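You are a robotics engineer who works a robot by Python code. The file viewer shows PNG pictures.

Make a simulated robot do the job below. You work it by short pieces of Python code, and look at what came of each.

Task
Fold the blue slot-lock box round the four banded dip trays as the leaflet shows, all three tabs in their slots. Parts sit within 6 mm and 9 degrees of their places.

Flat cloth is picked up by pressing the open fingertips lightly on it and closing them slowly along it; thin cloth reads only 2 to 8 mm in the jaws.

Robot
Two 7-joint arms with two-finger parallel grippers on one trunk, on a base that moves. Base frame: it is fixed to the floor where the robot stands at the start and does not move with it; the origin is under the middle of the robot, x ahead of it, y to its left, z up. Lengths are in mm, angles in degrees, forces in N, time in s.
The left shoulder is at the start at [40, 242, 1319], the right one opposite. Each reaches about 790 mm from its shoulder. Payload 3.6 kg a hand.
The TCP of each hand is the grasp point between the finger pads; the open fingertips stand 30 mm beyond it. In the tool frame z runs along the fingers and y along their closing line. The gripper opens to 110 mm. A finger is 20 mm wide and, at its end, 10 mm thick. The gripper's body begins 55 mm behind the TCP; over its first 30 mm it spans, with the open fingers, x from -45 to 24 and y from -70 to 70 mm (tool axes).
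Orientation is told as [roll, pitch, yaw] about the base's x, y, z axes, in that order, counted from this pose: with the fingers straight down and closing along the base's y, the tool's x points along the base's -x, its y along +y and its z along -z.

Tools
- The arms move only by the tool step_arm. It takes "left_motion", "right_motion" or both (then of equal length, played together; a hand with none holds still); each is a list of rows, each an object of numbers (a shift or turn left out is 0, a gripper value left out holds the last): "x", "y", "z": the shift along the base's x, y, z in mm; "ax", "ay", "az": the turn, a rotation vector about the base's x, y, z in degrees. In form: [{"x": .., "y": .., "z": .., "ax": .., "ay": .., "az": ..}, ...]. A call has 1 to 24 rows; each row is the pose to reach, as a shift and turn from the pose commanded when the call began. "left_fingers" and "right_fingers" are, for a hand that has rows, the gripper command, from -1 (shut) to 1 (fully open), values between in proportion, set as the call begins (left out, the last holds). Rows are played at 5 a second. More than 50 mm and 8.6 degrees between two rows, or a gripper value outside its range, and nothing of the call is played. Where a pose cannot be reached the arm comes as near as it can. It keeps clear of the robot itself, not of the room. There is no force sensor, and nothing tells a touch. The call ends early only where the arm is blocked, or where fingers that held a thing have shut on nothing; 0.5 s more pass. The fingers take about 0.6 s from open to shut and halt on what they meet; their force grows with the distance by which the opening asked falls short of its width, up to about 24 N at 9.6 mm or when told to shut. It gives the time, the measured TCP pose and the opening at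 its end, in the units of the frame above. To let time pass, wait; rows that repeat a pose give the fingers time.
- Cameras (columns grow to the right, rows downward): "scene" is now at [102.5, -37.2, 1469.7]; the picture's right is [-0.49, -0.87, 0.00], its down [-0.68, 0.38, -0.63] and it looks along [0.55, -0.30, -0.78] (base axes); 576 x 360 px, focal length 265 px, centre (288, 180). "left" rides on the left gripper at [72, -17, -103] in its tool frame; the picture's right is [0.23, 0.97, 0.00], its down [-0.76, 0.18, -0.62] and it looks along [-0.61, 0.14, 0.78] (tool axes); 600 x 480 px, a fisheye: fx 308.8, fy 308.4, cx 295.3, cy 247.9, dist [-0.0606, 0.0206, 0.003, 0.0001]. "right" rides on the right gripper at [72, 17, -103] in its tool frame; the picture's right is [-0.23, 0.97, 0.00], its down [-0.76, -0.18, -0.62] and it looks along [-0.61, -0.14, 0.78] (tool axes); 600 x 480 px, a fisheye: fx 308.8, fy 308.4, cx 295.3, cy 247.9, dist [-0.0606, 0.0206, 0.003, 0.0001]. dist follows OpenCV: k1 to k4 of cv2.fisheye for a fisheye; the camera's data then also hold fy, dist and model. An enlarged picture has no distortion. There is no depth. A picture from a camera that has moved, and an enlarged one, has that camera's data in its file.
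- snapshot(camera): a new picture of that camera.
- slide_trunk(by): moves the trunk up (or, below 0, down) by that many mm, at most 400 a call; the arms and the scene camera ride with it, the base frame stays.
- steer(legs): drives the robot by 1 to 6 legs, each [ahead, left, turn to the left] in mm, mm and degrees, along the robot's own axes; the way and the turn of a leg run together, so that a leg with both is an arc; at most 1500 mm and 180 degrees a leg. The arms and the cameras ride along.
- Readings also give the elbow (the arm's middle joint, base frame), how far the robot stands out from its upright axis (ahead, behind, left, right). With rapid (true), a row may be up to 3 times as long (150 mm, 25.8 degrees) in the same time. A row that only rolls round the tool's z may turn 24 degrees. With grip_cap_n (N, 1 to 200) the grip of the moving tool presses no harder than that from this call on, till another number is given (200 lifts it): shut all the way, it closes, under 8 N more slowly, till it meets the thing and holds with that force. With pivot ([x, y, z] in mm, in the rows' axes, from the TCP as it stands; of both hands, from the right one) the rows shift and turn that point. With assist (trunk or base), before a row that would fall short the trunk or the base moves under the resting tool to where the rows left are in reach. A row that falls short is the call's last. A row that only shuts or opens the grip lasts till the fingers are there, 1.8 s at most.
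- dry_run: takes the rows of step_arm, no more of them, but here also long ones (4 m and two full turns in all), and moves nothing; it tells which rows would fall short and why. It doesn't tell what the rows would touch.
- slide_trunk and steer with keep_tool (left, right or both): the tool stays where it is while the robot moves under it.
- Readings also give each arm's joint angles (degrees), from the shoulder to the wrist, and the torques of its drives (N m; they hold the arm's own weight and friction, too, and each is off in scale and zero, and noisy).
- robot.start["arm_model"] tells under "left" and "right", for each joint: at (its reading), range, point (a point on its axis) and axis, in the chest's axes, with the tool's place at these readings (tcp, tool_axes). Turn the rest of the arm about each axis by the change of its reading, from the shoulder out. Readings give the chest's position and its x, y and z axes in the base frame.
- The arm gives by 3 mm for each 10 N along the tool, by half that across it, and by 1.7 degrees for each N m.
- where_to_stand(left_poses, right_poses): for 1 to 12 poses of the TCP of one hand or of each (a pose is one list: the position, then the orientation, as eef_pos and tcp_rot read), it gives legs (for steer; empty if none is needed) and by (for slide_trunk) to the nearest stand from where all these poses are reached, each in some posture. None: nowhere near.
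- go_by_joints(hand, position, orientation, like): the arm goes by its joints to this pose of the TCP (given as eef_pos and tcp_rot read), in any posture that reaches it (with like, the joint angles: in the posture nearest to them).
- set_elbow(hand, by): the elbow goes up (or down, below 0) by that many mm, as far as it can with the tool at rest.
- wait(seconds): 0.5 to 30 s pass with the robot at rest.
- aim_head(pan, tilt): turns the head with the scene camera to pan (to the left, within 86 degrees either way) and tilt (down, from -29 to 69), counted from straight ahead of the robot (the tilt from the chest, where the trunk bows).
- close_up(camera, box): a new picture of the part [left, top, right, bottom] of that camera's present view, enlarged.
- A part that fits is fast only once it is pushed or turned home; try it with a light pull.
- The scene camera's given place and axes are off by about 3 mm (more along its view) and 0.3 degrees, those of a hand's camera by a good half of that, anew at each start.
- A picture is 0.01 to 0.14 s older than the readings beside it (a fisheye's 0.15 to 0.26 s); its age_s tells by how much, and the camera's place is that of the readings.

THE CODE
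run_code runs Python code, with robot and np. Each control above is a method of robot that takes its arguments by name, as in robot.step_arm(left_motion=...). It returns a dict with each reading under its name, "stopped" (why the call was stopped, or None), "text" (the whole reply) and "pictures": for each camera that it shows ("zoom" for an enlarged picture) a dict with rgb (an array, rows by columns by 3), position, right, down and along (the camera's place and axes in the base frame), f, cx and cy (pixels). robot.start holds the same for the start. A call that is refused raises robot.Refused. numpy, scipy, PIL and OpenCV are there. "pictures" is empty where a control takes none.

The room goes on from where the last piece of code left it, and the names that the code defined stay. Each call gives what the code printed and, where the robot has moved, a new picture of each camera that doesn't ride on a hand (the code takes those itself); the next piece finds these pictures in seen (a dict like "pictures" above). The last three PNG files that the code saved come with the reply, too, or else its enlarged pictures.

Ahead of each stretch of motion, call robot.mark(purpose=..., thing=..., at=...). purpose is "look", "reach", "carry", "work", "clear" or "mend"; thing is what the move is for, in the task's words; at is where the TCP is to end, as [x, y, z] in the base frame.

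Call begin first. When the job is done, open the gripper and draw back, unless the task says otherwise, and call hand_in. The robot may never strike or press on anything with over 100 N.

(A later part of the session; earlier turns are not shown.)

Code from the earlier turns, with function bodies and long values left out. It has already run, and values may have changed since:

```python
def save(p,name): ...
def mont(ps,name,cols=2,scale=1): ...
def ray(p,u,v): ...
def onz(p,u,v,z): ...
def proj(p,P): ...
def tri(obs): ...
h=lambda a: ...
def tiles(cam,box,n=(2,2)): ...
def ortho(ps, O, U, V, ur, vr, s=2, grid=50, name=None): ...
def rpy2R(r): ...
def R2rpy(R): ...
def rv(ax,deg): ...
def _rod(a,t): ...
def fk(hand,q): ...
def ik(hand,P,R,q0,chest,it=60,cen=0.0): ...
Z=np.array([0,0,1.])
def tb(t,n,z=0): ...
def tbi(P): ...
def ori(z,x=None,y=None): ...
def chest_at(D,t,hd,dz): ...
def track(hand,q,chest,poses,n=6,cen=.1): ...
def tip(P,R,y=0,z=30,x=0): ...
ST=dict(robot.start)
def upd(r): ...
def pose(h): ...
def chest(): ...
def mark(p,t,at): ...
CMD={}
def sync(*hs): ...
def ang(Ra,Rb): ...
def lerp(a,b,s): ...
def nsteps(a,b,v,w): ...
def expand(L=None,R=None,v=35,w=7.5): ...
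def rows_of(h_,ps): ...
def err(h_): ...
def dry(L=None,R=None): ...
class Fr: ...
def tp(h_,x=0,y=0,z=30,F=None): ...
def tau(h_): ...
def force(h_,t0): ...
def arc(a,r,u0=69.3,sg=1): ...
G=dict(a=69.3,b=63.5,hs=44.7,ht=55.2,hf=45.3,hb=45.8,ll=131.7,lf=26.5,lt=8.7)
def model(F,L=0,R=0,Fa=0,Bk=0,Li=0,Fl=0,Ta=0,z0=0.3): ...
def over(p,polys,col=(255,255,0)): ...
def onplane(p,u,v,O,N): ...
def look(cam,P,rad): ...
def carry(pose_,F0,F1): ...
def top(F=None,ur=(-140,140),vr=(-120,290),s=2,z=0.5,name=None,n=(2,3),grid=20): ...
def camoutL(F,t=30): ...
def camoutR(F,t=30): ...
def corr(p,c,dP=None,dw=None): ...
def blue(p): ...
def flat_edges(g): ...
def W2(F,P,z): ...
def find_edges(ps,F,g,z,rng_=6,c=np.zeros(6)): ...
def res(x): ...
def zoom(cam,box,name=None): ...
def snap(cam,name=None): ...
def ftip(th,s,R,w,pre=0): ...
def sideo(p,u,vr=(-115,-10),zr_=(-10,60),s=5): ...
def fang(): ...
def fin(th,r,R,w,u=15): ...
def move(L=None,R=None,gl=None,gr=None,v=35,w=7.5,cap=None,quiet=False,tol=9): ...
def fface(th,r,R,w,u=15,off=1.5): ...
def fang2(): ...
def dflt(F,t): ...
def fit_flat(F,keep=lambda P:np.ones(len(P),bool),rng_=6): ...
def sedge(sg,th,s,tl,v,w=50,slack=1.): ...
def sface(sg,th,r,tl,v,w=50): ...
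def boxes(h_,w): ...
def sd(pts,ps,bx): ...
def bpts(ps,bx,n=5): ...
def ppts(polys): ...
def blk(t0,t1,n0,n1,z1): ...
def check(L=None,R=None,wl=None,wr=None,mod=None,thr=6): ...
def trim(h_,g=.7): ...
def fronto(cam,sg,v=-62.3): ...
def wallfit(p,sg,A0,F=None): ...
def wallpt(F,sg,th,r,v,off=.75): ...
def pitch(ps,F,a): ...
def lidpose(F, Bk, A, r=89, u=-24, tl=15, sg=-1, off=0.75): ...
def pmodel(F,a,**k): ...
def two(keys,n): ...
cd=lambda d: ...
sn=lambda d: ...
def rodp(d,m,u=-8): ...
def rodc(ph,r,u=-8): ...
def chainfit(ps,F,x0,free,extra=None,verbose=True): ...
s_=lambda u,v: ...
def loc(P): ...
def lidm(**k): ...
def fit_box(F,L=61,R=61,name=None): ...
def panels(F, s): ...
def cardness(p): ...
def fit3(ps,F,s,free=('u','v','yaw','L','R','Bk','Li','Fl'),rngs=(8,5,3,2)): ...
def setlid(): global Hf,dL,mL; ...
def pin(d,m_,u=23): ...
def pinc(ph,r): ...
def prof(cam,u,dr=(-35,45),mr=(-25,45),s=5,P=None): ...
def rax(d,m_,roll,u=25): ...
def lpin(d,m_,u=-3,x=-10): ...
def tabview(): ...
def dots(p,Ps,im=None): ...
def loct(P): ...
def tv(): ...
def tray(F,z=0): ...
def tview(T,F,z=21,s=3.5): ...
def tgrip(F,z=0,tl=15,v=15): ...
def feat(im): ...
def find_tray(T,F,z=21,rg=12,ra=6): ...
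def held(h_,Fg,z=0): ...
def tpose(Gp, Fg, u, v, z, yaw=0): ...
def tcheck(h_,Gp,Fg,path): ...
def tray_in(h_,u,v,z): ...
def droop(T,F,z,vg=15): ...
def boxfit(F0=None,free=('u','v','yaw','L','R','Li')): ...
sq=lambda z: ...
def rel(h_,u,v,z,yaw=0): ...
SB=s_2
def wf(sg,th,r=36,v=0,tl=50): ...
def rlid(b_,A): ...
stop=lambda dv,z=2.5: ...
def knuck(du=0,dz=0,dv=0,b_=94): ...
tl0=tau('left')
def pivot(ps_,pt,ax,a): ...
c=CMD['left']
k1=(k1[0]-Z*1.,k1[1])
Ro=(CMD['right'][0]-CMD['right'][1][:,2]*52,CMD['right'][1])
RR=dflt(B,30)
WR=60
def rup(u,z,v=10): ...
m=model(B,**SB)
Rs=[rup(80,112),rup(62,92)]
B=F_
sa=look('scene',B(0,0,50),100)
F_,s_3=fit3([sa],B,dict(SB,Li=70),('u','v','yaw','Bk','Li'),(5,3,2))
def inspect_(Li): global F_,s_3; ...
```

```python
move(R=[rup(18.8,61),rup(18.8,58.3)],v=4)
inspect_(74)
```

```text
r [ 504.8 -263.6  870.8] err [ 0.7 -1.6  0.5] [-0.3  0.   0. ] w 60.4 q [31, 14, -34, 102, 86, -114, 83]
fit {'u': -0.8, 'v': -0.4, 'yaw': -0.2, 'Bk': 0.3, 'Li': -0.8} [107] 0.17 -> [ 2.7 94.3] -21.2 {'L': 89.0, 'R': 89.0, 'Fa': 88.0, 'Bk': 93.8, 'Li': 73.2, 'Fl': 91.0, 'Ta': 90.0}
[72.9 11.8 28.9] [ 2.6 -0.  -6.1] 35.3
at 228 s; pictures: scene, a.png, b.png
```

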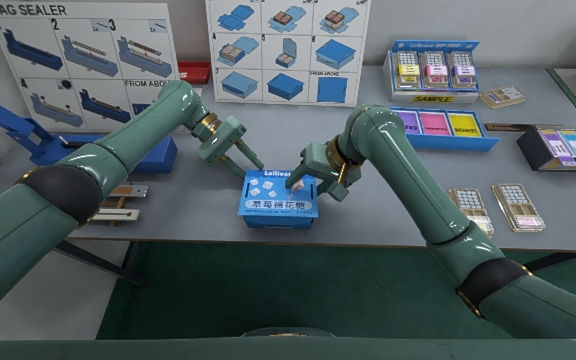

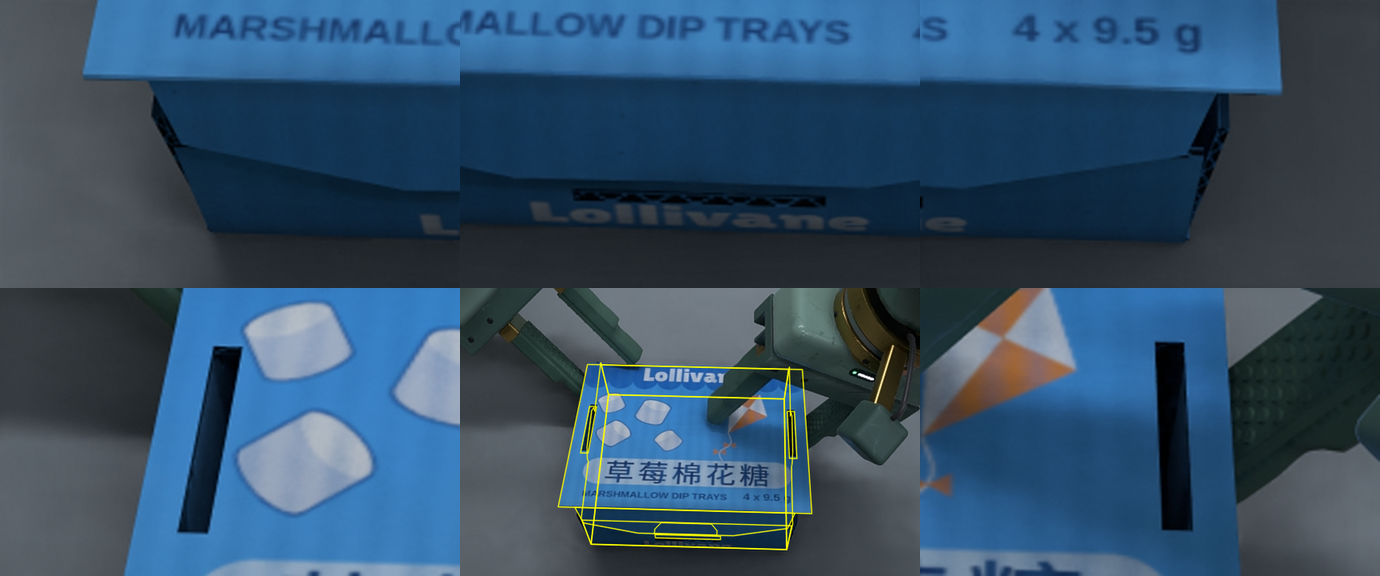

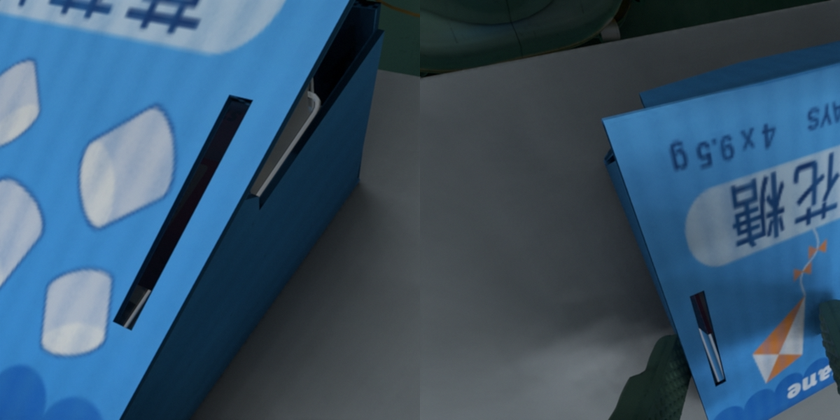

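```python
tr0=tau('right');move(R=[rup(18.8,55.3)],v=4);print(force('right',tr0))
def inspect_(Li,Bk=None):
    global F_,s_3
    sa=look('scene',B(0,0,50),100);F_,s_3=fit3([sa],B,dict(SB,R=89,Li=Li,Bk=Bk or SB['Bk']),('u','v','yaw','Bk','Li'),(4,3,2));print('eps',round(180-s_3['Bk']-s_3['Li'],1),tp('right',0,-30,F=F_),force('left',tl0),ST['left_gripper_width'])
    br=lambda p:np.clip(255*(np.asarray(p['rgb'])/255.)**.6,0,255)
    mont([br(p) for p in (look('scene',B(-66,0,55),25),look('scene',B(0,-62,30),52),look('scene',B(66,0,55),25))],'a.png',3,.85)
inspect_(75)
```

```text
r [ 504.  -262.5  870.1] err [-0.1 -0.5  2.8] [-0.1 -0.2 -0.1] w 60.5 q [30, 14, -33, 102, 86, -113, 83]
[ 0.5 -0.5 -4.5]
fit {'u': -0.9, 'v': -0.5, 'yaw': -0.1, 'Bk': 0.3, 'Li': -1.9} [104] 0.17 -> [ 2.6 94.2] -21.2 {'L': 89.0, 'R': 89.0, 'Fa': 88.0, 'Bk': 93.8, 'Li': 73.1, 'Fl': 91.0, 'Ta': 90.0}
eps 13.1 [72.1 10.7 28.1] [ 2.7 -0.2 -6. ] 35.3
at 228 s; pictures: scene, a.png
```

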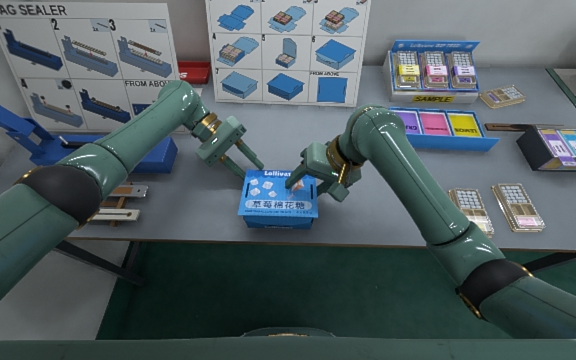

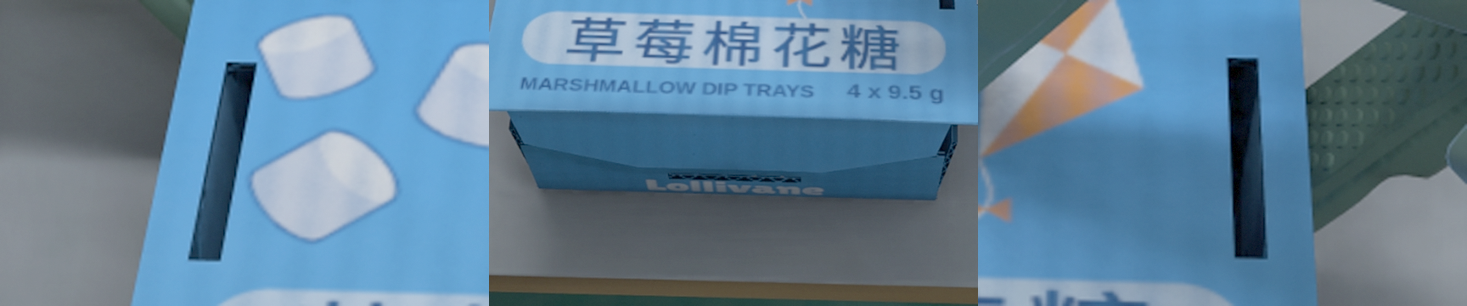

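```python
B=F_;SB.update(Bk=93.8,Li=74,R=86.5,L=86.5)
br=lambda p:dict(p,rgb=np.clip(255*(np.asarray(p['rgb'])/255.)**.6,0,255).astype(np.uint8))
za=br(look('right',B(45,-68,55),42));zb=br(look('scene',B(48,-68,52),30));zc=br(look('left',B(-66,-62,52),22))
m=model(B,**SB)
mont([over(za,[]),over(zb,[]),over(zc,[])],'a.png',3,1)
for z_ in (za,zb,zc): print(proj(z_,[m[6][2],m[9][4],m[9][3],m[3][2],m[3][1],m[9][1]]).round().tolist())
```

```text
[[118.0, 256.0], [191.0, 227.0], [374.0, 181.0], [173.0, 321.0], [774.0, 160.0], [827.0, 84.0]]
[[494.0, 144.0], [402.0, 199.0], [194.0, 226.0], [418.0, 184.0], [-386.0, 163.0], [-380.0, 179.0]]
[[-638.0, -20.0], [-501.0, 99.0], [-307.0, 172.0], [-501.0, 237.0], [308.0, 341.0], [334.0, 133.0]]
at 228 s; pictures: a.png
```

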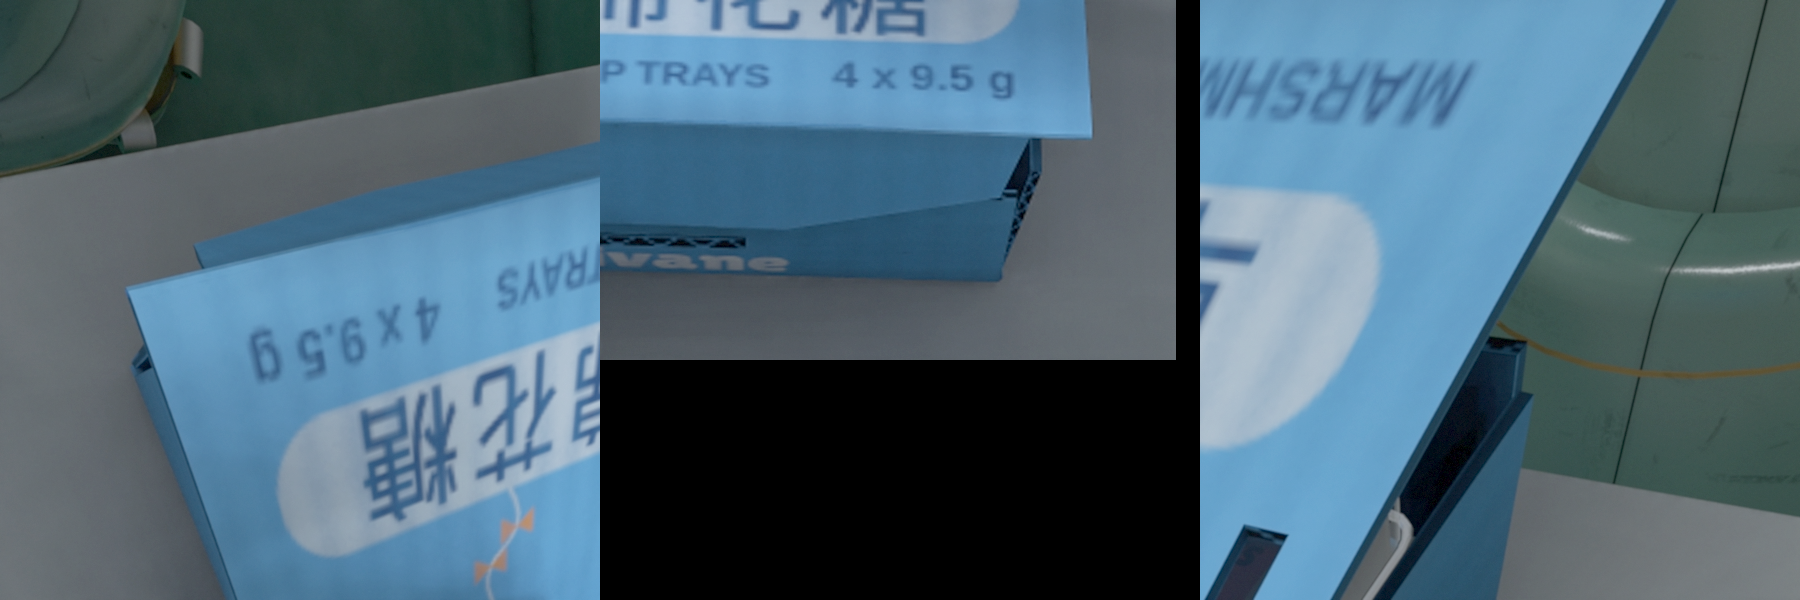

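```python
for nm,ob in [('lid corner',[(za,128,289),(zb,492,133)]),('flap c1',[(za,196,244),(zb,402,199)]),('flap c2',[(za,372,192),(zb,190,230)]),('side top',[(za,132,368),(zb,441,170)]),('front top',[(za,142,349),(zb,418,196)])]:
    X,e=tri(ob);print(nm,B.inv(X).round(1),e)
for nm,uv,u in [('lid',(128,289),79.4),('c1',(196,244),65.5),('side',(132,368),73)]: print(nm,B.inv(onplane(za,*uv,B(u,0,0),B.U)).round(1))
print(B.inv(onz(zb,418,196,846.9)),B.inv(onz(zb,402,280,800.5)),B.inv(za['position']),B.inv(zb['position']))
for z in (42,44,46,48): print(z,B.inv(onz(zb,190,230,801+z)).round(1),B.inv(onz(za,372,192,801+z)).round(1))
print(B.inv(onz(za,132,368,846)).round(1))
```

```text
lid corner [ 79.4 -66.6  72.4] [0.1, 0.1]
flap c1 [ 65.4 -71.3  56. ] [0.5, 0.5]
flap c2 [ 30.2 -73.6  45.6] [0.2, 0.2]
side top [ 75.4 -59.5  38.7] [1.7, 1.7]
front top [ 71.6 -61.8  32.6] [1.5, 1.5]
lid [ 79.4 -66.6  72. ]
c1 [ 65.5 -70.8  58. ]
side [ 73.  -60.8  15.9]
[ 69.25167059 -66.6126076   45.9       ] [ 69.88175708 -63.3690534   -0.5       ] [ 98.81619785 -57.39374016 167.5722004 ] [  26.60897036 -284.72729573  552.68057797]
42 [ 30.3 -72.3  42. ] [ 28. -74.  42.]
44 [ 30.3 -73.1  44. ] [ 29.2 -73.7  44. ]
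46 [ 30.3 -74.   46. ] [ 30.3 -73.5  46. ]
48 [ 30.3 -74.8  48. ] [ 31.4 -73.2  48. ]
[ 78.  -60.1  45. ]
at 228 s; pictures: none, as the robot has not moved
```

```python
c=CMD['left'];k2=pivot(c,[5,-17,30],B.U,23);k2=(k2[0]+k2[1][:,0]*13,k2[1])
sh=lambda p,u=0,v=0,z=0:(p[0]+B.U*u+B.V*v+Z*z,p[1])
for p in (c,k2): print([B.inv(p[0]+p[1]@[x_,y_,30]).round(1).tolist() for y_ in(-17,17) for x_ in(-10,10)])
mark('work','hold the back wall and lid with the left hand',k2[0])
move([sh(c,-1.5,1,6),sh(k2,-1.5,1,6),sh(k2,-.8,.7,2.5),sh(k2,-.5,.5,-.5)],v=6)
inspect_(74)
```

```text
[[-44.7, 69.5, 35.2], [-44.8, 53.1, 46.7], [-69.1, 56.0, 15.8], [-69.2, 39.6, 27.3]]
[[-44.8, 59.2, 43.4], [-44.9, 39.6, 47.6], [-69.2, 54.4, 20.3], [-69.3, 34.8, 24.4]]
STOPPED: stopped in row 8 (left hand): the held thing left the tool; the commanded pose is now the measured one
NOTE ['stopped in row 8 (left hand): the held thing left the tool; the commanded pose is now the measured one']
{'left': (array([1.2, 1.3, 1.6]), array([-0.1, -0.2, -0.4]))}
Traceback (most recent call last):
  File "code117", line 5, in <module>
    move([sh(c,-1.5,1,6),sh(k2,-1.5,1,6),sh(k2,-.8,.7,2.5),sh(k2,-.5,.5,-.5)],v=6)
    ~~~~^^^^^^^^^^^^^^^^^^^^^^^^^^^^^^^^^^^^^^^^^^^^^^^^^^^^^^^^^^^^^^^^^^^^^^^^^^
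  File "code33", line 20, in move
    print({k:err(k) for k in E});raise RuntimeError('stopped/short: sync needed')
                                 ^^^^^^^^^^^^^^^^^^^^^^^^^^^^^^^^^^^^^^^^^^^^^^^^
RuntimeError: stopped/short: sync needed
at 231 s; pictures: scene
```

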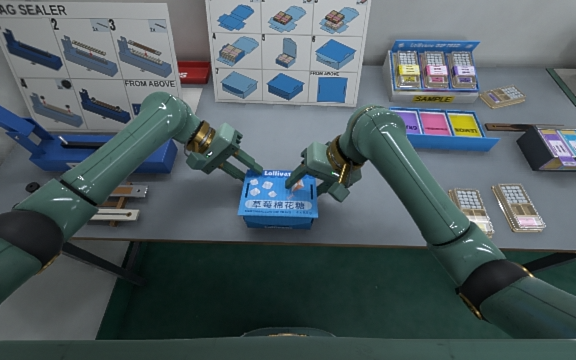

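```python
sync('left');print([tp('left',x_,y_).tolist() for y_ in(-17,17) for x_ in(-10,10)],ST['left_gripper_width']);tl0=tau('left')
move(sh(CMD['left'],.8,0,-3.5),v=3)
print([tp('left',x_,y_).tolist() for y_ in(-17,17) for x_ in(-10,10)])
inspect_(74)
mont([look('left',B(-55,45,42),35),look('scene',B(-55,50,45),28)],'b.png',2,.7)
```

```text
[[-46.8, 60.1, 44.6], [-47.0, 40.6, 48.7], [-71.3, 55.6, 21.4], [-71.5, 36.0, 25.5]] 34.2
l [ 594.9 -148.   858.8] err [ 1.  -1.2  5.2] [-0.4 -0.   0.1] w 34.5 q [45, 27, -45, 78, 116, -94, 59]
[[-45.2, 61.6, 46.6], [-45.5, 42.0, 50.6], [-69.5, 57.0, 23.2], [-69.7, 37.4, 27.2]]
fit {'u': 0.0, 'v': 0.1, 'yaw': -0.2, 'Bk': -0.1, 'Li': -0.8} [86] 0.14 -> [ 2.7 94.3] -21.4 {'L': 86.5, 'R': 89.0, 'Fa': 88.0, 'Bk': 93.7, 'Li': 73.2, 'Fl': 91.0, 'Ta': 90.0}
eps 13.1 [71.7 10.9 27.8] [ 1.8  2.2 -5.7] 34.5
at 232 s; pictures: scene, a.png, b.png
```

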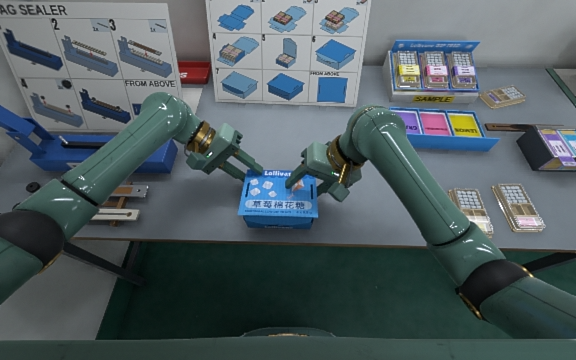

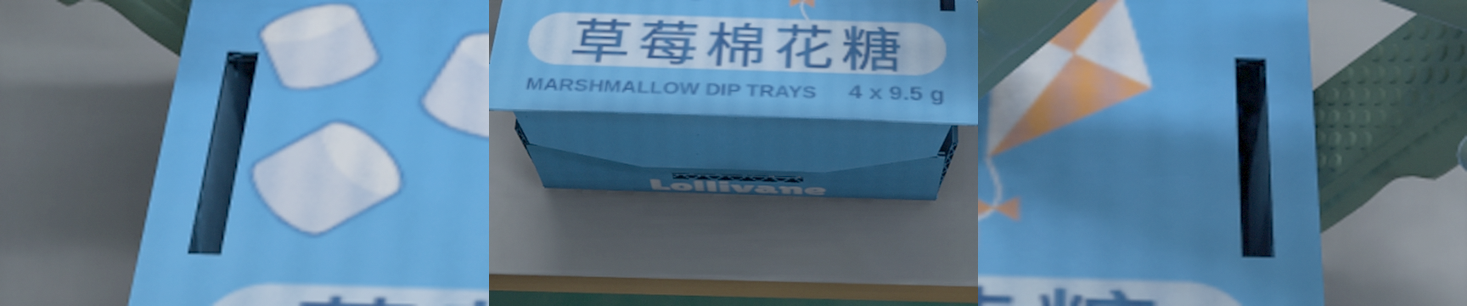

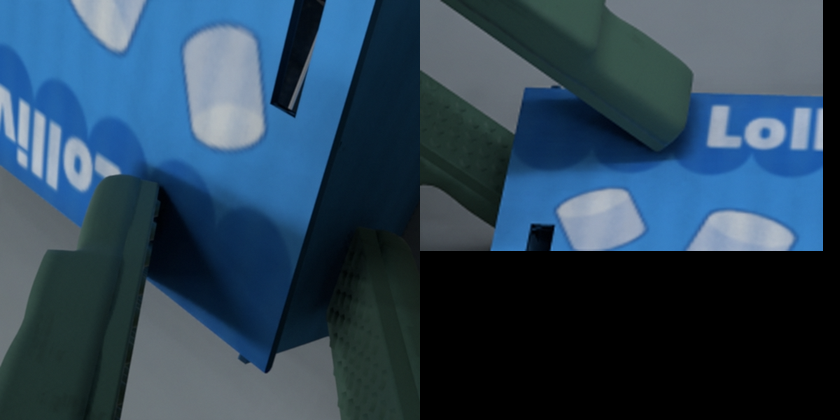

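```python
B=F_;q2=np.sqrt(.5)
RC=ori((-B.U+B.V)*q2*sn(40)-Z*cd(40),(B.U-B.V)*q2*cd(40)-Z*sn(40))
def corner(uA,vF,z=25): return tip(B(uA-14.14,vF+14.14,z),RC,x=-10)
Rs0=[rel('right',3,0,8),rel('right',42,0,12)];Rs1=[corner(112,-76,34),corner(99,-71)]
m=model(B,**dict(SB,R=60));m0=CMD.copy();CMD['right']=Rs0[-1]
mid=lerp(Rs0[-1],Rs1[0],.4);mid=sh(mid,24,0,6);Rs1=[mid]+Rs1
check(R=Rs1,wr=50,mod=m,thr=8);CMD['right']=Rs1[-1];check(R=[corner(72,-66)],wr=40,mod=model(B,**dict(SB,R=89)),thr=9);CMD.update(m0)
print(dry(R=Rs0+Rs1+[corner(71,-62)]))
```

```text
r.f+-R 0.6@0.59; r.f+-lid -1.8@0.18
r.f+-F 2.5@1.00; r.f--R 3.0@1.00
every row is in reach
at 232 s; pictures: scene
```

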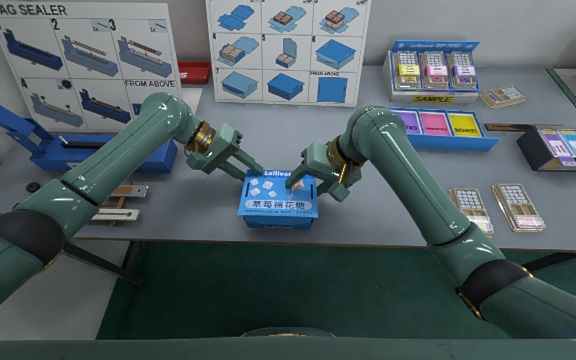

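```python
Rs0=[rel('right',3,0,8),rel('right',35,-3,16),rel('right',72,-12,20)];Rs1=[corner(114,-84,36),corner(99,-72)]
CMD['right']=Rs0[-1];mid=sh(lerp(Rs0[-1],Rs1[0],.55),20,-6,6);Rs1=[mid]+Rs1
import io,contextlib
f=io.StringIO()
with contextlib.redirect_stdout(f): check(R=Rs1,wr=42,mod=m,thr=4)
CMD.update(m0);print(f.getvalue())
if f.getvalue().startswith('clear'):
    mark('reach','front-right corner of the box',Rs1[-1][0])
    move(R=Rs0,v=[8,25,35],quiet=True);move(R=Rs1,gr=40,v=[35,30,15],w=8.3)
    sa=look('scene',B(0,0,50),100);F_,s_3=fit3([sa],B,dict(SB,R=60,Li=73),('u','v','yaw','Bk','Li'),(4,3,2))
    mont([over(sa,model(F_,**s_3)),snap('right'),br(look('right',B(10,-68,46),25))],'a.png',3,.9)
```

```text
clear

r [ 407.9 -272.   845. ] err [ 1.2 -1.6  2.4] [0.  0.3 0.4] w 39.7 q [0, 26, -34, 130, 40, -81, 25]
fit {'u': 1.7, 'v': -0.2, 'yaw': 0.1, 'Bk': -1.2, 'Li': -0.8} [112] 0.17 -> [ 4.4 94. ] -21.3 {'L': 86.5, 'R': 60.0, 'Fa': 88.0, 'Bk': 92.6, 'Li': 72.2, 'Fl': 91.0, 'Ta': 90.0}
at 236 s; pictures: scene, a.png
```

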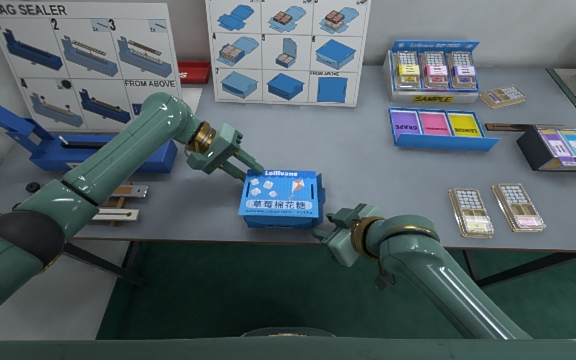

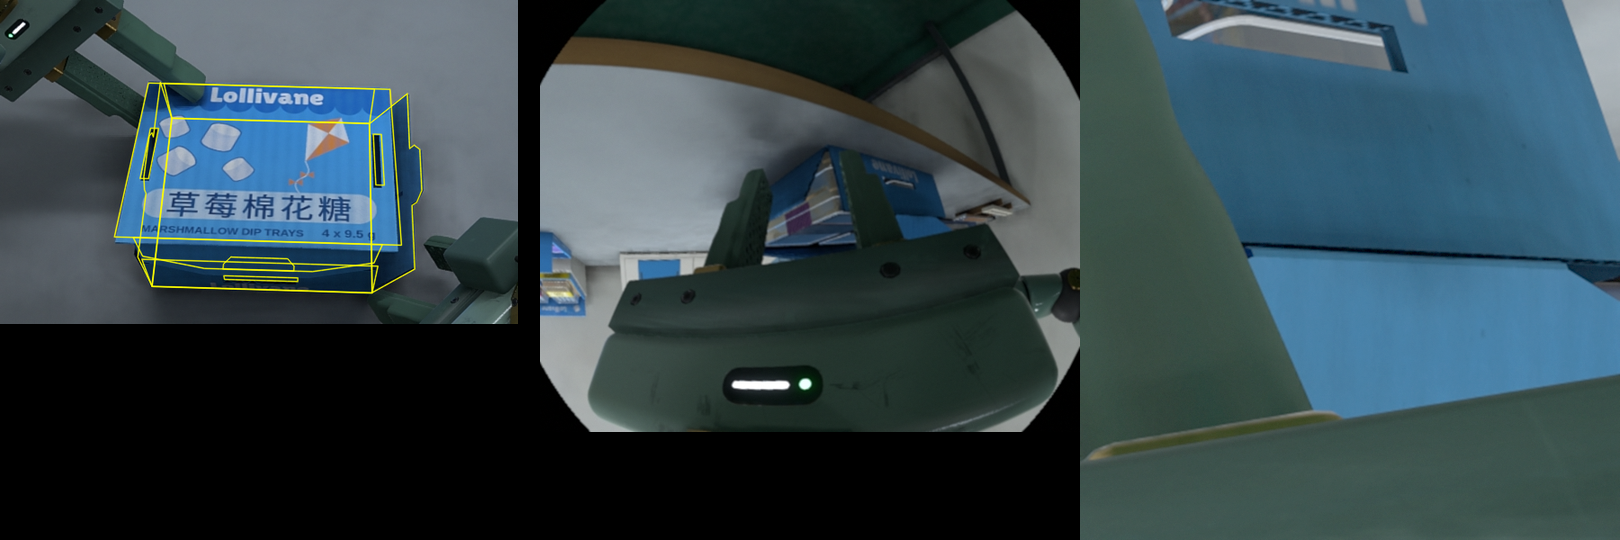

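```python
import inspect
print(SB)
print(pose('left'), pose('right'))
p=snap('scene'); pl=snap('left'); pr=snap('right')
mont([p,pl,pr],'a.png',2,1)
```

```text
{'L': 86.5, 'R': 86.5, 'Fa': 88, 'Bk': 93.8, 'Li': 74, 'Fl': 91, 'Ta': 90}
(array([ 594.6, -146.6,  858.6]), array([[-0.91015527,  0.13140194, -0.39287519],
       [ 0.36219477,  0.71272287, -0.60070047],
       [ 0.20107792, -0.68902804, -0.69628157]])) (array([ 407.9, -272. ,  845. ]), array([[-0.70342659, -0.40717764,  0.58257824],
       [-0.31171576,  0.91334503,  0.26198117],
       [-0.63876782,  0.00268571, -0.76939487]]))
at 236 s; pictures: a.png
```

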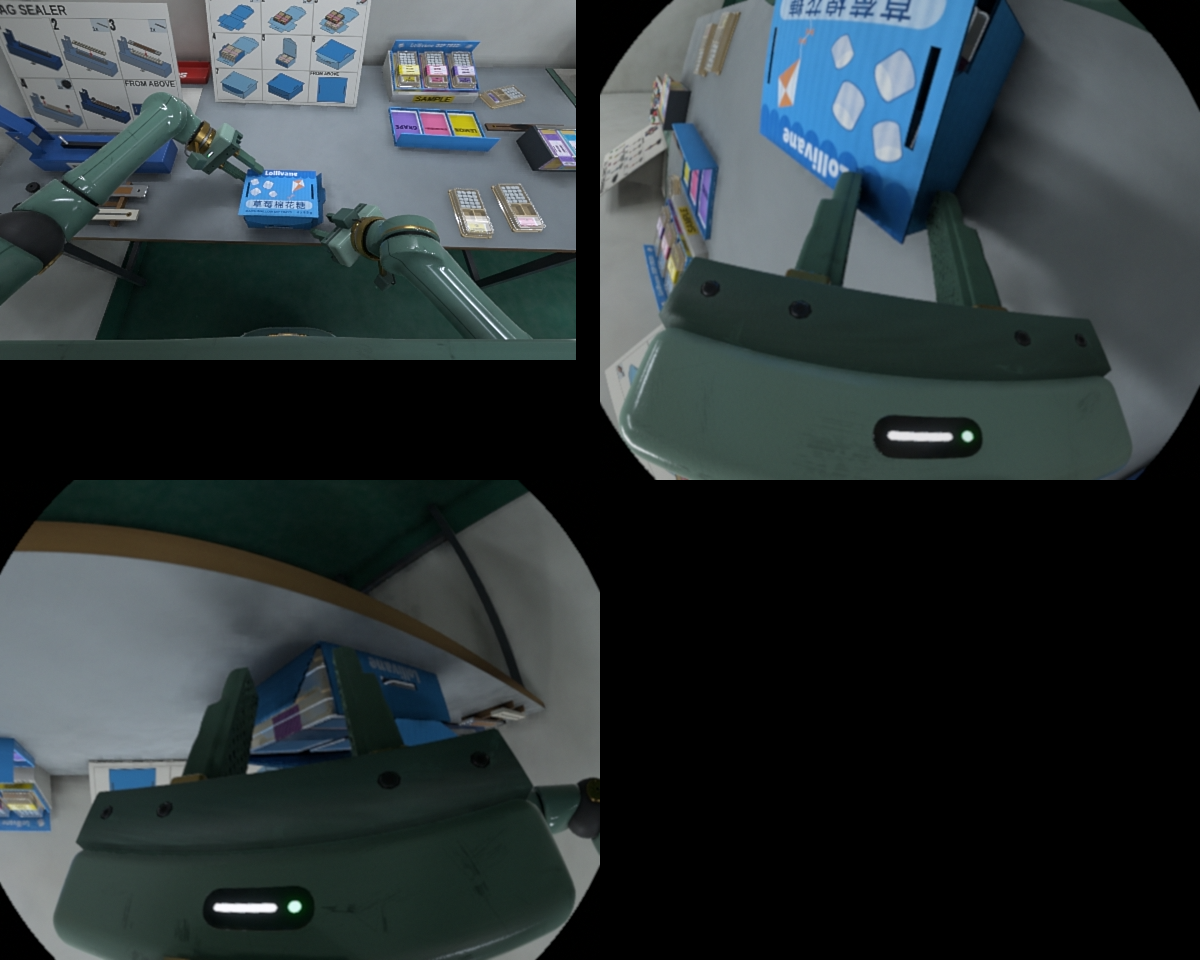

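```python
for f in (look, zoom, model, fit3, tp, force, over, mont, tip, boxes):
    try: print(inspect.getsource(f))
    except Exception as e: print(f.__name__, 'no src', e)
a=zoom('scene',[205,0,365,108]); b=look('scene',B(0,0,40),110); c=look('right',B(20,-65,25),70); d=look('left',B(-60,-10,45),70)
mont([a,br(b),br(c)[::-1,::-1],br(d)],'a.png',2,1.2)
print(force('left',tl0))
```

```text
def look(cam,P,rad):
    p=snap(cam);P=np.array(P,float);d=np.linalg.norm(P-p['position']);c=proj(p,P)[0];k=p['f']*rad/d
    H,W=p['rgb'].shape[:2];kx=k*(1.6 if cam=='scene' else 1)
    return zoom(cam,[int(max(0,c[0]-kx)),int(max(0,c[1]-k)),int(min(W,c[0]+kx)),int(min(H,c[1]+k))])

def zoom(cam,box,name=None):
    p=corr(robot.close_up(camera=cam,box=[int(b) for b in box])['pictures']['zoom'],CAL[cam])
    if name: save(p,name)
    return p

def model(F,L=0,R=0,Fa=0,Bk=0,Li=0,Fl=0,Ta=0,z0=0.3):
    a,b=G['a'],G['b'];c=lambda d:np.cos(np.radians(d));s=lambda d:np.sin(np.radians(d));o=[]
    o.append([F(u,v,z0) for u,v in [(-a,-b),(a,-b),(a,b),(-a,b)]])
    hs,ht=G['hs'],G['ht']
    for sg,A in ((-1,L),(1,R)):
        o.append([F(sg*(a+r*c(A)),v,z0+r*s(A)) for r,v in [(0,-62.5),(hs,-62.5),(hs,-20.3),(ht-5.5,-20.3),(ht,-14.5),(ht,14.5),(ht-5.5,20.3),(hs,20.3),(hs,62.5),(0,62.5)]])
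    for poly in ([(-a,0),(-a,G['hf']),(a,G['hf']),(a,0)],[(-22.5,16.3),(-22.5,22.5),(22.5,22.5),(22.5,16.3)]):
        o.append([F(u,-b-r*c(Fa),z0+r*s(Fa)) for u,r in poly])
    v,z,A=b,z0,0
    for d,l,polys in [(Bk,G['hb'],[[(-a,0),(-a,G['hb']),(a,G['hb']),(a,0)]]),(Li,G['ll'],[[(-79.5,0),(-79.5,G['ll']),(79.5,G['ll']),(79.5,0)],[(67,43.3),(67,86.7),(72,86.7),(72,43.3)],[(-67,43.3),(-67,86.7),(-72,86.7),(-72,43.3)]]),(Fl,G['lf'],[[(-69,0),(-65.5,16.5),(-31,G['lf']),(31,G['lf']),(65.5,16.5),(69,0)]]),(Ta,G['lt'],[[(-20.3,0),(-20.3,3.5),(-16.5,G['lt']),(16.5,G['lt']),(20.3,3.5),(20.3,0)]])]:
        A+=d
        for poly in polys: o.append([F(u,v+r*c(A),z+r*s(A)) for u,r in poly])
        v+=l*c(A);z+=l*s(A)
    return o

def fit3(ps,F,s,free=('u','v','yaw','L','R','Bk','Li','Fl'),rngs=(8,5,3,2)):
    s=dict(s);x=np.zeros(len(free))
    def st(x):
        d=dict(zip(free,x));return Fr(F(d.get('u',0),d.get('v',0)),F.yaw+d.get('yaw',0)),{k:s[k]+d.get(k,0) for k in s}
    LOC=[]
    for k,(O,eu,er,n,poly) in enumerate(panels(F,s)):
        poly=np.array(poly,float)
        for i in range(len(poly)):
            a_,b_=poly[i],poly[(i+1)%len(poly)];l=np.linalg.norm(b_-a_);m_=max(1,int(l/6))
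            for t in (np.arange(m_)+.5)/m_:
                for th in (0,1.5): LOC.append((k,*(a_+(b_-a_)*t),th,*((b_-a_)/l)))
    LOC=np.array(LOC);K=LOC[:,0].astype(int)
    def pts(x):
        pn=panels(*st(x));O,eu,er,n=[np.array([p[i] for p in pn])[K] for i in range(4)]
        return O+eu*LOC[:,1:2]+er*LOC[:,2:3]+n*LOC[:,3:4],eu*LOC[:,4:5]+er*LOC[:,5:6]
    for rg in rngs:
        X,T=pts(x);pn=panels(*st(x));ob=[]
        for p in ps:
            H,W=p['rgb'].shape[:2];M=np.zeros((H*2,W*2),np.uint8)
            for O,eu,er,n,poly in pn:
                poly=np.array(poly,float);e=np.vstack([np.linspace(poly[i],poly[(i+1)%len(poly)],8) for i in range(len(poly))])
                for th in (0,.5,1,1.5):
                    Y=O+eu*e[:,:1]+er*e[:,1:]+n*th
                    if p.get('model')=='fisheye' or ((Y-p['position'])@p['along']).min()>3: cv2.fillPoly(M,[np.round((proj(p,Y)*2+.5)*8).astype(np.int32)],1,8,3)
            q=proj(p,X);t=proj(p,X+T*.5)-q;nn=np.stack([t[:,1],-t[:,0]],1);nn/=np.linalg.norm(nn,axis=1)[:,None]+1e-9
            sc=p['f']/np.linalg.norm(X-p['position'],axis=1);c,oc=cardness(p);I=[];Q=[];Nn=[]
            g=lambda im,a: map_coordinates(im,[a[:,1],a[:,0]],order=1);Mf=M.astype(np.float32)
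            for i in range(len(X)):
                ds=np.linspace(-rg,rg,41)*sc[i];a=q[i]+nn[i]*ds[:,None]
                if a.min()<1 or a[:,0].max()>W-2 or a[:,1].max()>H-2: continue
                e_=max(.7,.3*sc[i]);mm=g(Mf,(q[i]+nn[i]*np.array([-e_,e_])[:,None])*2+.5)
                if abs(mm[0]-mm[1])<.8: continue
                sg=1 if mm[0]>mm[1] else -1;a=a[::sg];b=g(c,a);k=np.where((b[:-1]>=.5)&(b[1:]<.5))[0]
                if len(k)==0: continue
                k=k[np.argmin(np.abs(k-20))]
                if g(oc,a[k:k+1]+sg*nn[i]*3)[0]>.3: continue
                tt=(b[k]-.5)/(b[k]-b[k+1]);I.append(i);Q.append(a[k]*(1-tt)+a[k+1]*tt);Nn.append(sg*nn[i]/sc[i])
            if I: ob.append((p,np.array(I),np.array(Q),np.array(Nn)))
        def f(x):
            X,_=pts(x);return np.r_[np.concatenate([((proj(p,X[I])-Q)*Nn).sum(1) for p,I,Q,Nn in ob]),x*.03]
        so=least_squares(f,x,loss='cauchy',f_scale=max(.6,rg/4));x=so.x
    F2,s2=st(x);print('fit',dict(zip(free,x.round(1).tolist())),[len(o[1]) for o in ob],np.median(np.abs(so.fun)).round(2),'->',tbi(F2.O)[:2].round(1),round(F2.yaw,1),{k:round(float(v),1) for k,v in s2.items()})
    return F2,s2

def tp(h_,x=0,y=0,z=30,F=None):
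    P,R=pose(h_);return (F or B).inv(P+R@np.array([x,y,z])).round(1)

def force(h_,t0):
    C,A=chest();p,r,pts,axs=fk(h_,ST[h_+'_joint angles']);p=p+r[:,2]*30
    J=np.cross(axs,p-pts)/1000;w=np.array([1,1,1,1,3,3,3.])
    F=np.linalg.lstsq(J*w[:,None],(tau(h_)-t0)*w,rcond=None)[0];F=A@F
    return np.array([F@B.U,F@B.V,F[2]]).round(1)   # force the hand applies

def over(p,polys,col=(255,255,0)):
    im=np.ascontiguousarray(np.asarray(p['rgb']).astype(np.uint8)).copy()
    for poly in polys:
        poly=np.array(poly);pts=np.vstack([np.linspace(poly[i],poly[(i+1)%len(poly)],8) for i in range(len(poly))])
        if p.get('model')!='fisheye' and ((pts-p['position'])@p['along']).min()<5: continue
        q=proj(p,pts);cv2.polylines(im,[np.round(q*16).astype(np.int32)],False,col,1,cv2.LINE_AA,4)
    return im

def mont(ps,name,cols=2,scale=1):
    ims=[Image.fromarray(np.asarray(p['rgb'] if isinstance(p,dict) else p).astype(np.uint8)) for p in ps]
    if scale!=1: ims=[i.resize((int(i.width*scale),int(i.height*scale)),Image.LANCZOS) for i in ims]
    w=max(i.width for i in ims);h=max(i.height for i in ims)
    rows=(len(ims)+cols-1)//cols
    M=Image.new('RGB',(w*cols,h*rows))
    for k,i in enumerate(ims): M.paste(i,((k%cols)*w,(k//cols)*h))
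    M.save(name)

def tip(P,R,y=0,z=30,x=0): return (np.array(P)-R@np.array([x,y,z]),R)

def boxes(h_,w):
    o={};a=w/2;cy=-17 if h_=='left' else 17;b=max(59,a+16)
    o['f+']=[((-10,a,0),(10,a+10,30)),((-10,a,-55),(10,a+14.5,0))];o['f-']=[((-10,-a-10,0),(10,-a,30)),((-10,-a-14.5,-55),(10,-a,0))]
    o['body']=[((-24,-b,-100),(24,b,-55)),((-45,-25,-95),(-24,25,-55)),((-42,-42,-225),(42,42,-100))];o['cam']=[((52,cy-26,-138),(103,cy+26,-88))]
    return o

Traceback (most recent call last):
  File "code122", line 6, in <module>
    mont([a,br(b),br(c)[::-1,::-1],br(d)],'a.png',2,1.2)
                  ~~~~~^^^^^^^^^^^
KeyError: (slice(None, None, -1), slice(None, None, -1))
at 236 s; pictures: 1042_zoom.png, 1044_zoom.png, 1046_zoom.png
```

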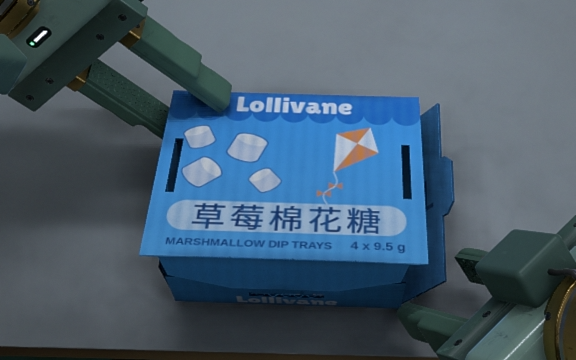

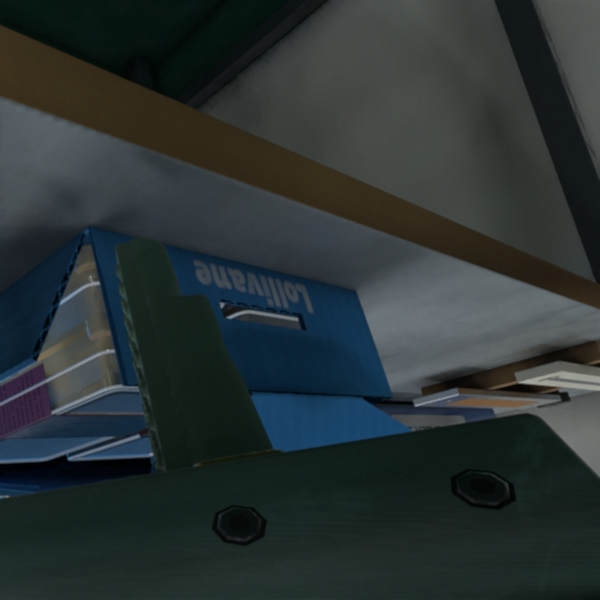

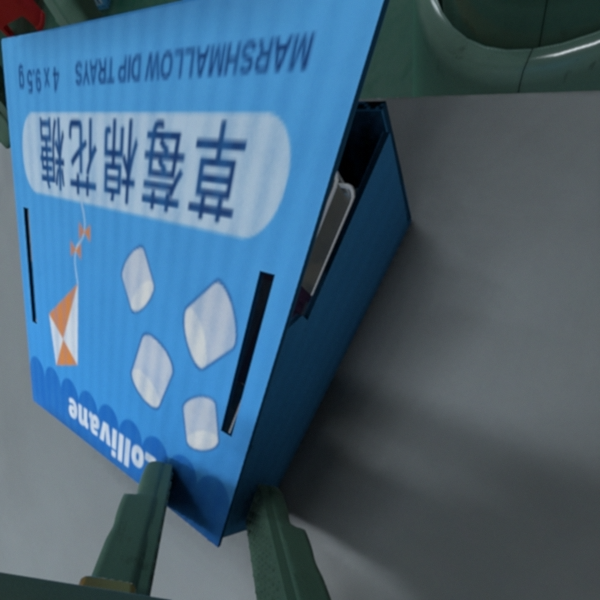

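```python
brr=lambda p,g=.6:np.clip(255*(np.asarray(p['rgb'] if isinstance(p,dict) else p)/255.)**g,0,255)
print(G, B.O, B.yaw, F_.O, F_.yaw, s_3)
sa=look('scene',B(0,0,50),100)
F2,s2=fit3([sa,d],F_,dict(SB,R=60),('u','v','yaw','Bk','Li','R','L'),(4,3,2))
print('eps',180-s2['Bk']-s2['Li'])
mont([a,over(sa,model(F2,**s2)),over(br(c),model(F2,**s2)),over(br(d),model(F2,**s2))],'a.png',2,1.2)
print(force('left',tl0))
for x in (-10,10):
  for y in (-17,17): print('L',x,y,tp('left',x,y,30,F2))
for x in (-10,10):
  for y in (-20,20): print('R',x,y,tp('right',x,y,30,F2))
```

```text
{'a': 69.3, 'b': 62.7, 'hs': 44.7, 'ht': 55.1, 'hf': 45.6, 'hb': 46.2, 'll': 131.9, 'lf': 26.1, 'lt': 8.7} [ 516.27363538 -201.74411742  801.        ] -21.400218856238915 [ 515.42559664 -203.28878915  801.        ] -21.347170339888535 {'L': 86.5, 'R': 60, 'Fa': 88, 'Bk': np.float64(92.63214728714159), 'Li': np.float64(72.15835956757607), 'Fl': 91, 'Ta': 90}
fit {'u': -1.3, 'v': 0.1, 'yaw': 0.1, 'Bk': -0.5, 'Li': 0.1, 'R': -2.5, 'L': 1.5} [109, 42] 0.35 -> [ 3.1 94.2] -21.2 {'L': 88.0, 'R': 57.5, 'Fa': 88.0, 'Bk': 93.3, 'Li': 74.1, 'Fl': 91.0, 'Ta': 90.0}
eps 12.614271033381186
[-0.4 -0.6 -4.9]
L -10 -17 [-47.   60.8  46.4]
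L -10 17 [-71.2  56.1  23. ]
L 10 -17 [-47.1  41.2  50.4]
L 10 17 [-71.3  36.5  27. ]
R -10 -20 [ 99.3 -42.4  27.3]
R -10 20 [ 71.1 -70.8  27.4]
R 10 -20 [110.2 -53.2  14.5]
R 10 20 [ 82.  -81.6  14.6]
at 236 s; pictures: a.png
```

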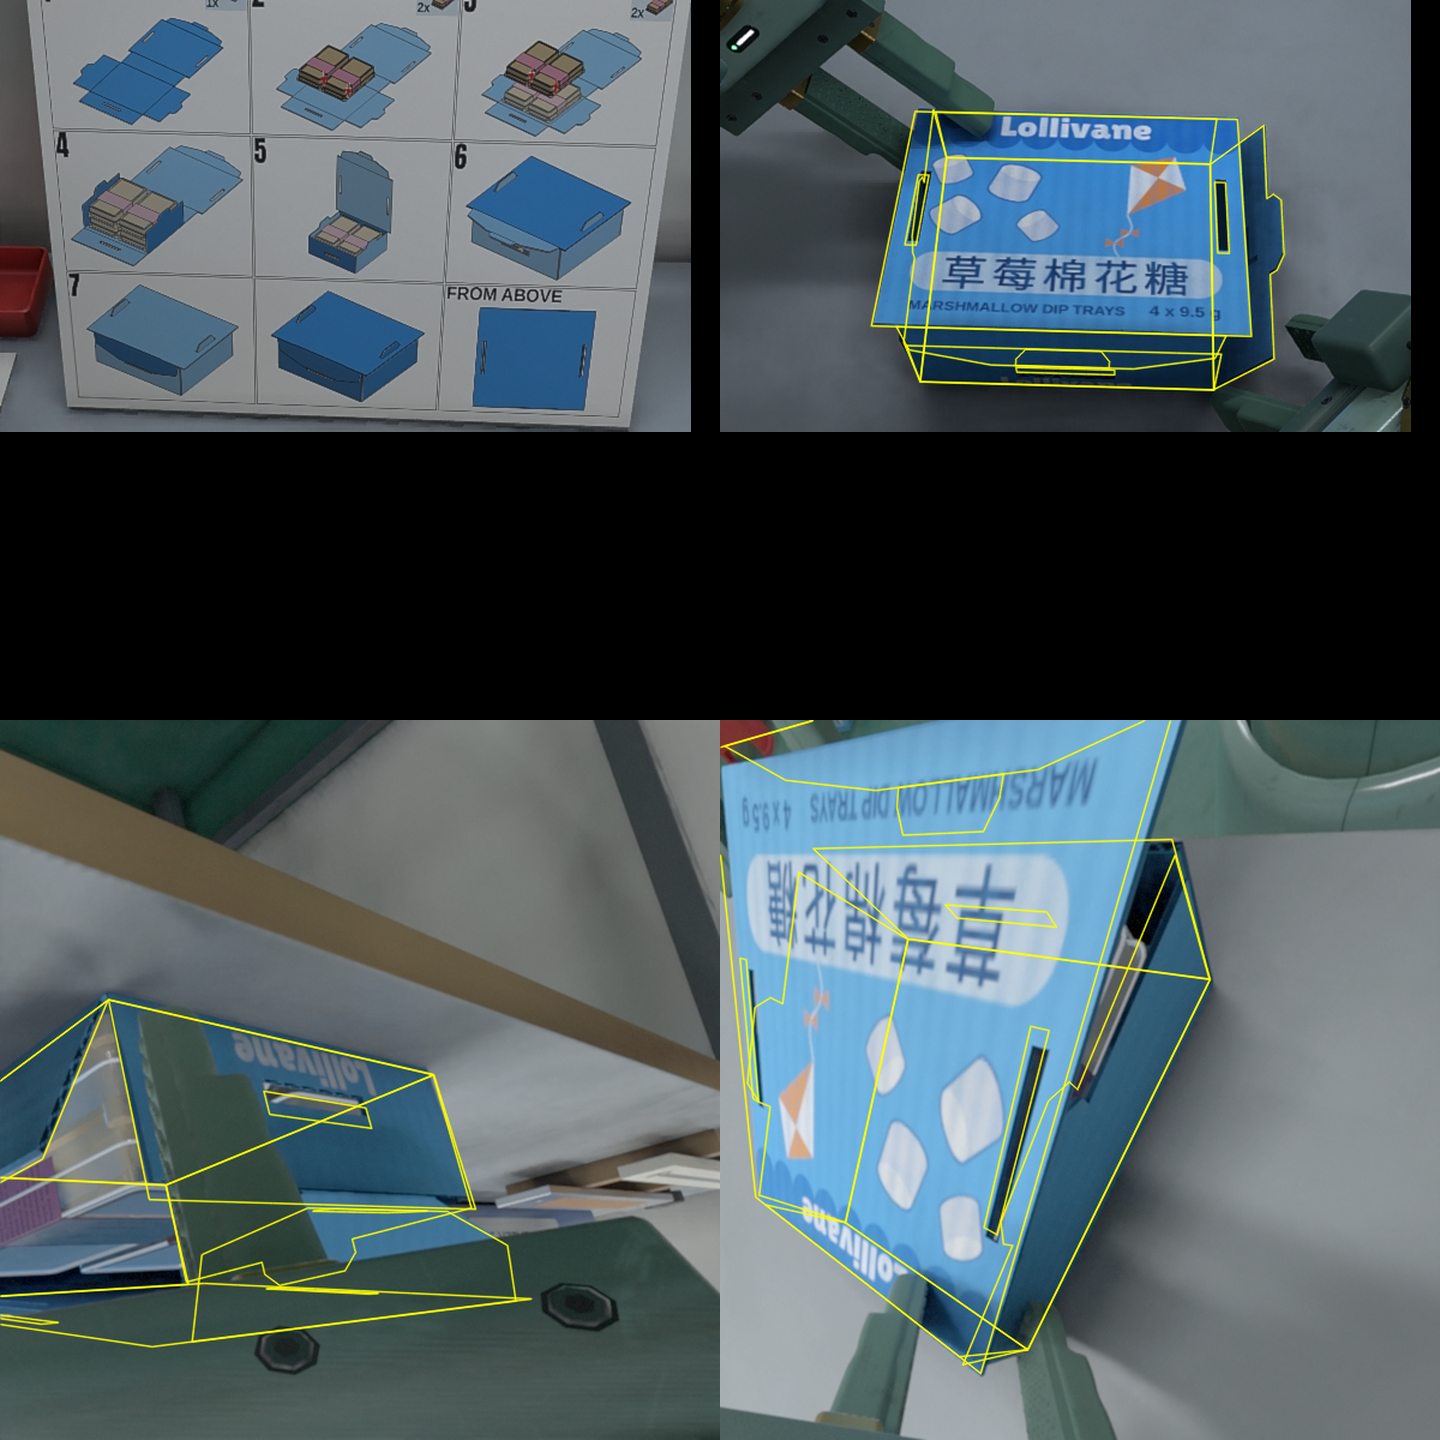

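```python
B=F2;SB.update(L=88,R=57.5,Bk=93.3,Li=74.5)
print(err('left'),err('right'))
Lp=pivot(CMD['left'],(-10,-17,30),B.U,-2)
Rt=corner(72.5,-66.5)
mark('work','right side wall of the box',Rt[0])
move(L=[Lp,Lp],R=[corner(84,-69),Rt],v=5)
sa=look('scene',B(0,0,50),100);F_,s_3=fit3([sa],B,dict(SB,R=87,Li=73),('u','v','yaw','Bk','Li'),(4,3,2))
print(force('left',tl0),tp('right',-10,-20),tp('right',-10,20),tp('left',10,17),tp('left',-10,-17),tp('left',10,-17))
c=look('right',B(20,-65,30),60); d=look('left',B(-66,-10,45),55)
mont([brr(sa),brr(look('scene',B(66,-10,45),45)),brr(c)[::-1,::-1],brr(d)],'a.png',2,1)
```

```text
(array([0.7, 0.2, 5. ]), array([-0.5, -0. ,  0.2])) (array([ 1.2, -1.6,  2.4]), array([0. , 0.3, 0.4]))
l [ 593.9 -147.9  858.5] err [-0.4 -0.9  4.6] [-0.7 -0.   0.3] w 35.2 q [46, 26, -46, 76, 117, -95, 60]
r [ 422.9 -250.7  845.9] err [ 1.5 -2.4  3.3] [0.2 0.1 0.4] w 39.8 q [2, 21, -37, 128, 37, -84, 26]
fit {'u': 0.7, 'v': -0.2, 'yaw': -0.2, 'Bk': -1.5, 'Li': 2.6} [109] 0.14 -> [ 3.8 94. ] -21.4 {'L': 88.0, 'R': 87.0, 'Fa': 88.0, 'Bk': 91.8, 'Li': 75.6, 'Fl': 91.0, 'Ta': 90.0}
[-1.1 -0.2 -4.5] [ 73.9 -36.1  28.3] [ 45.8 -64.5  28.4] [-69.8  35.4  27.5] [-45.5  60.2  46.2] [-45.6  40.8  50.8]
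at 238 s; pictures: scene, a.png
```

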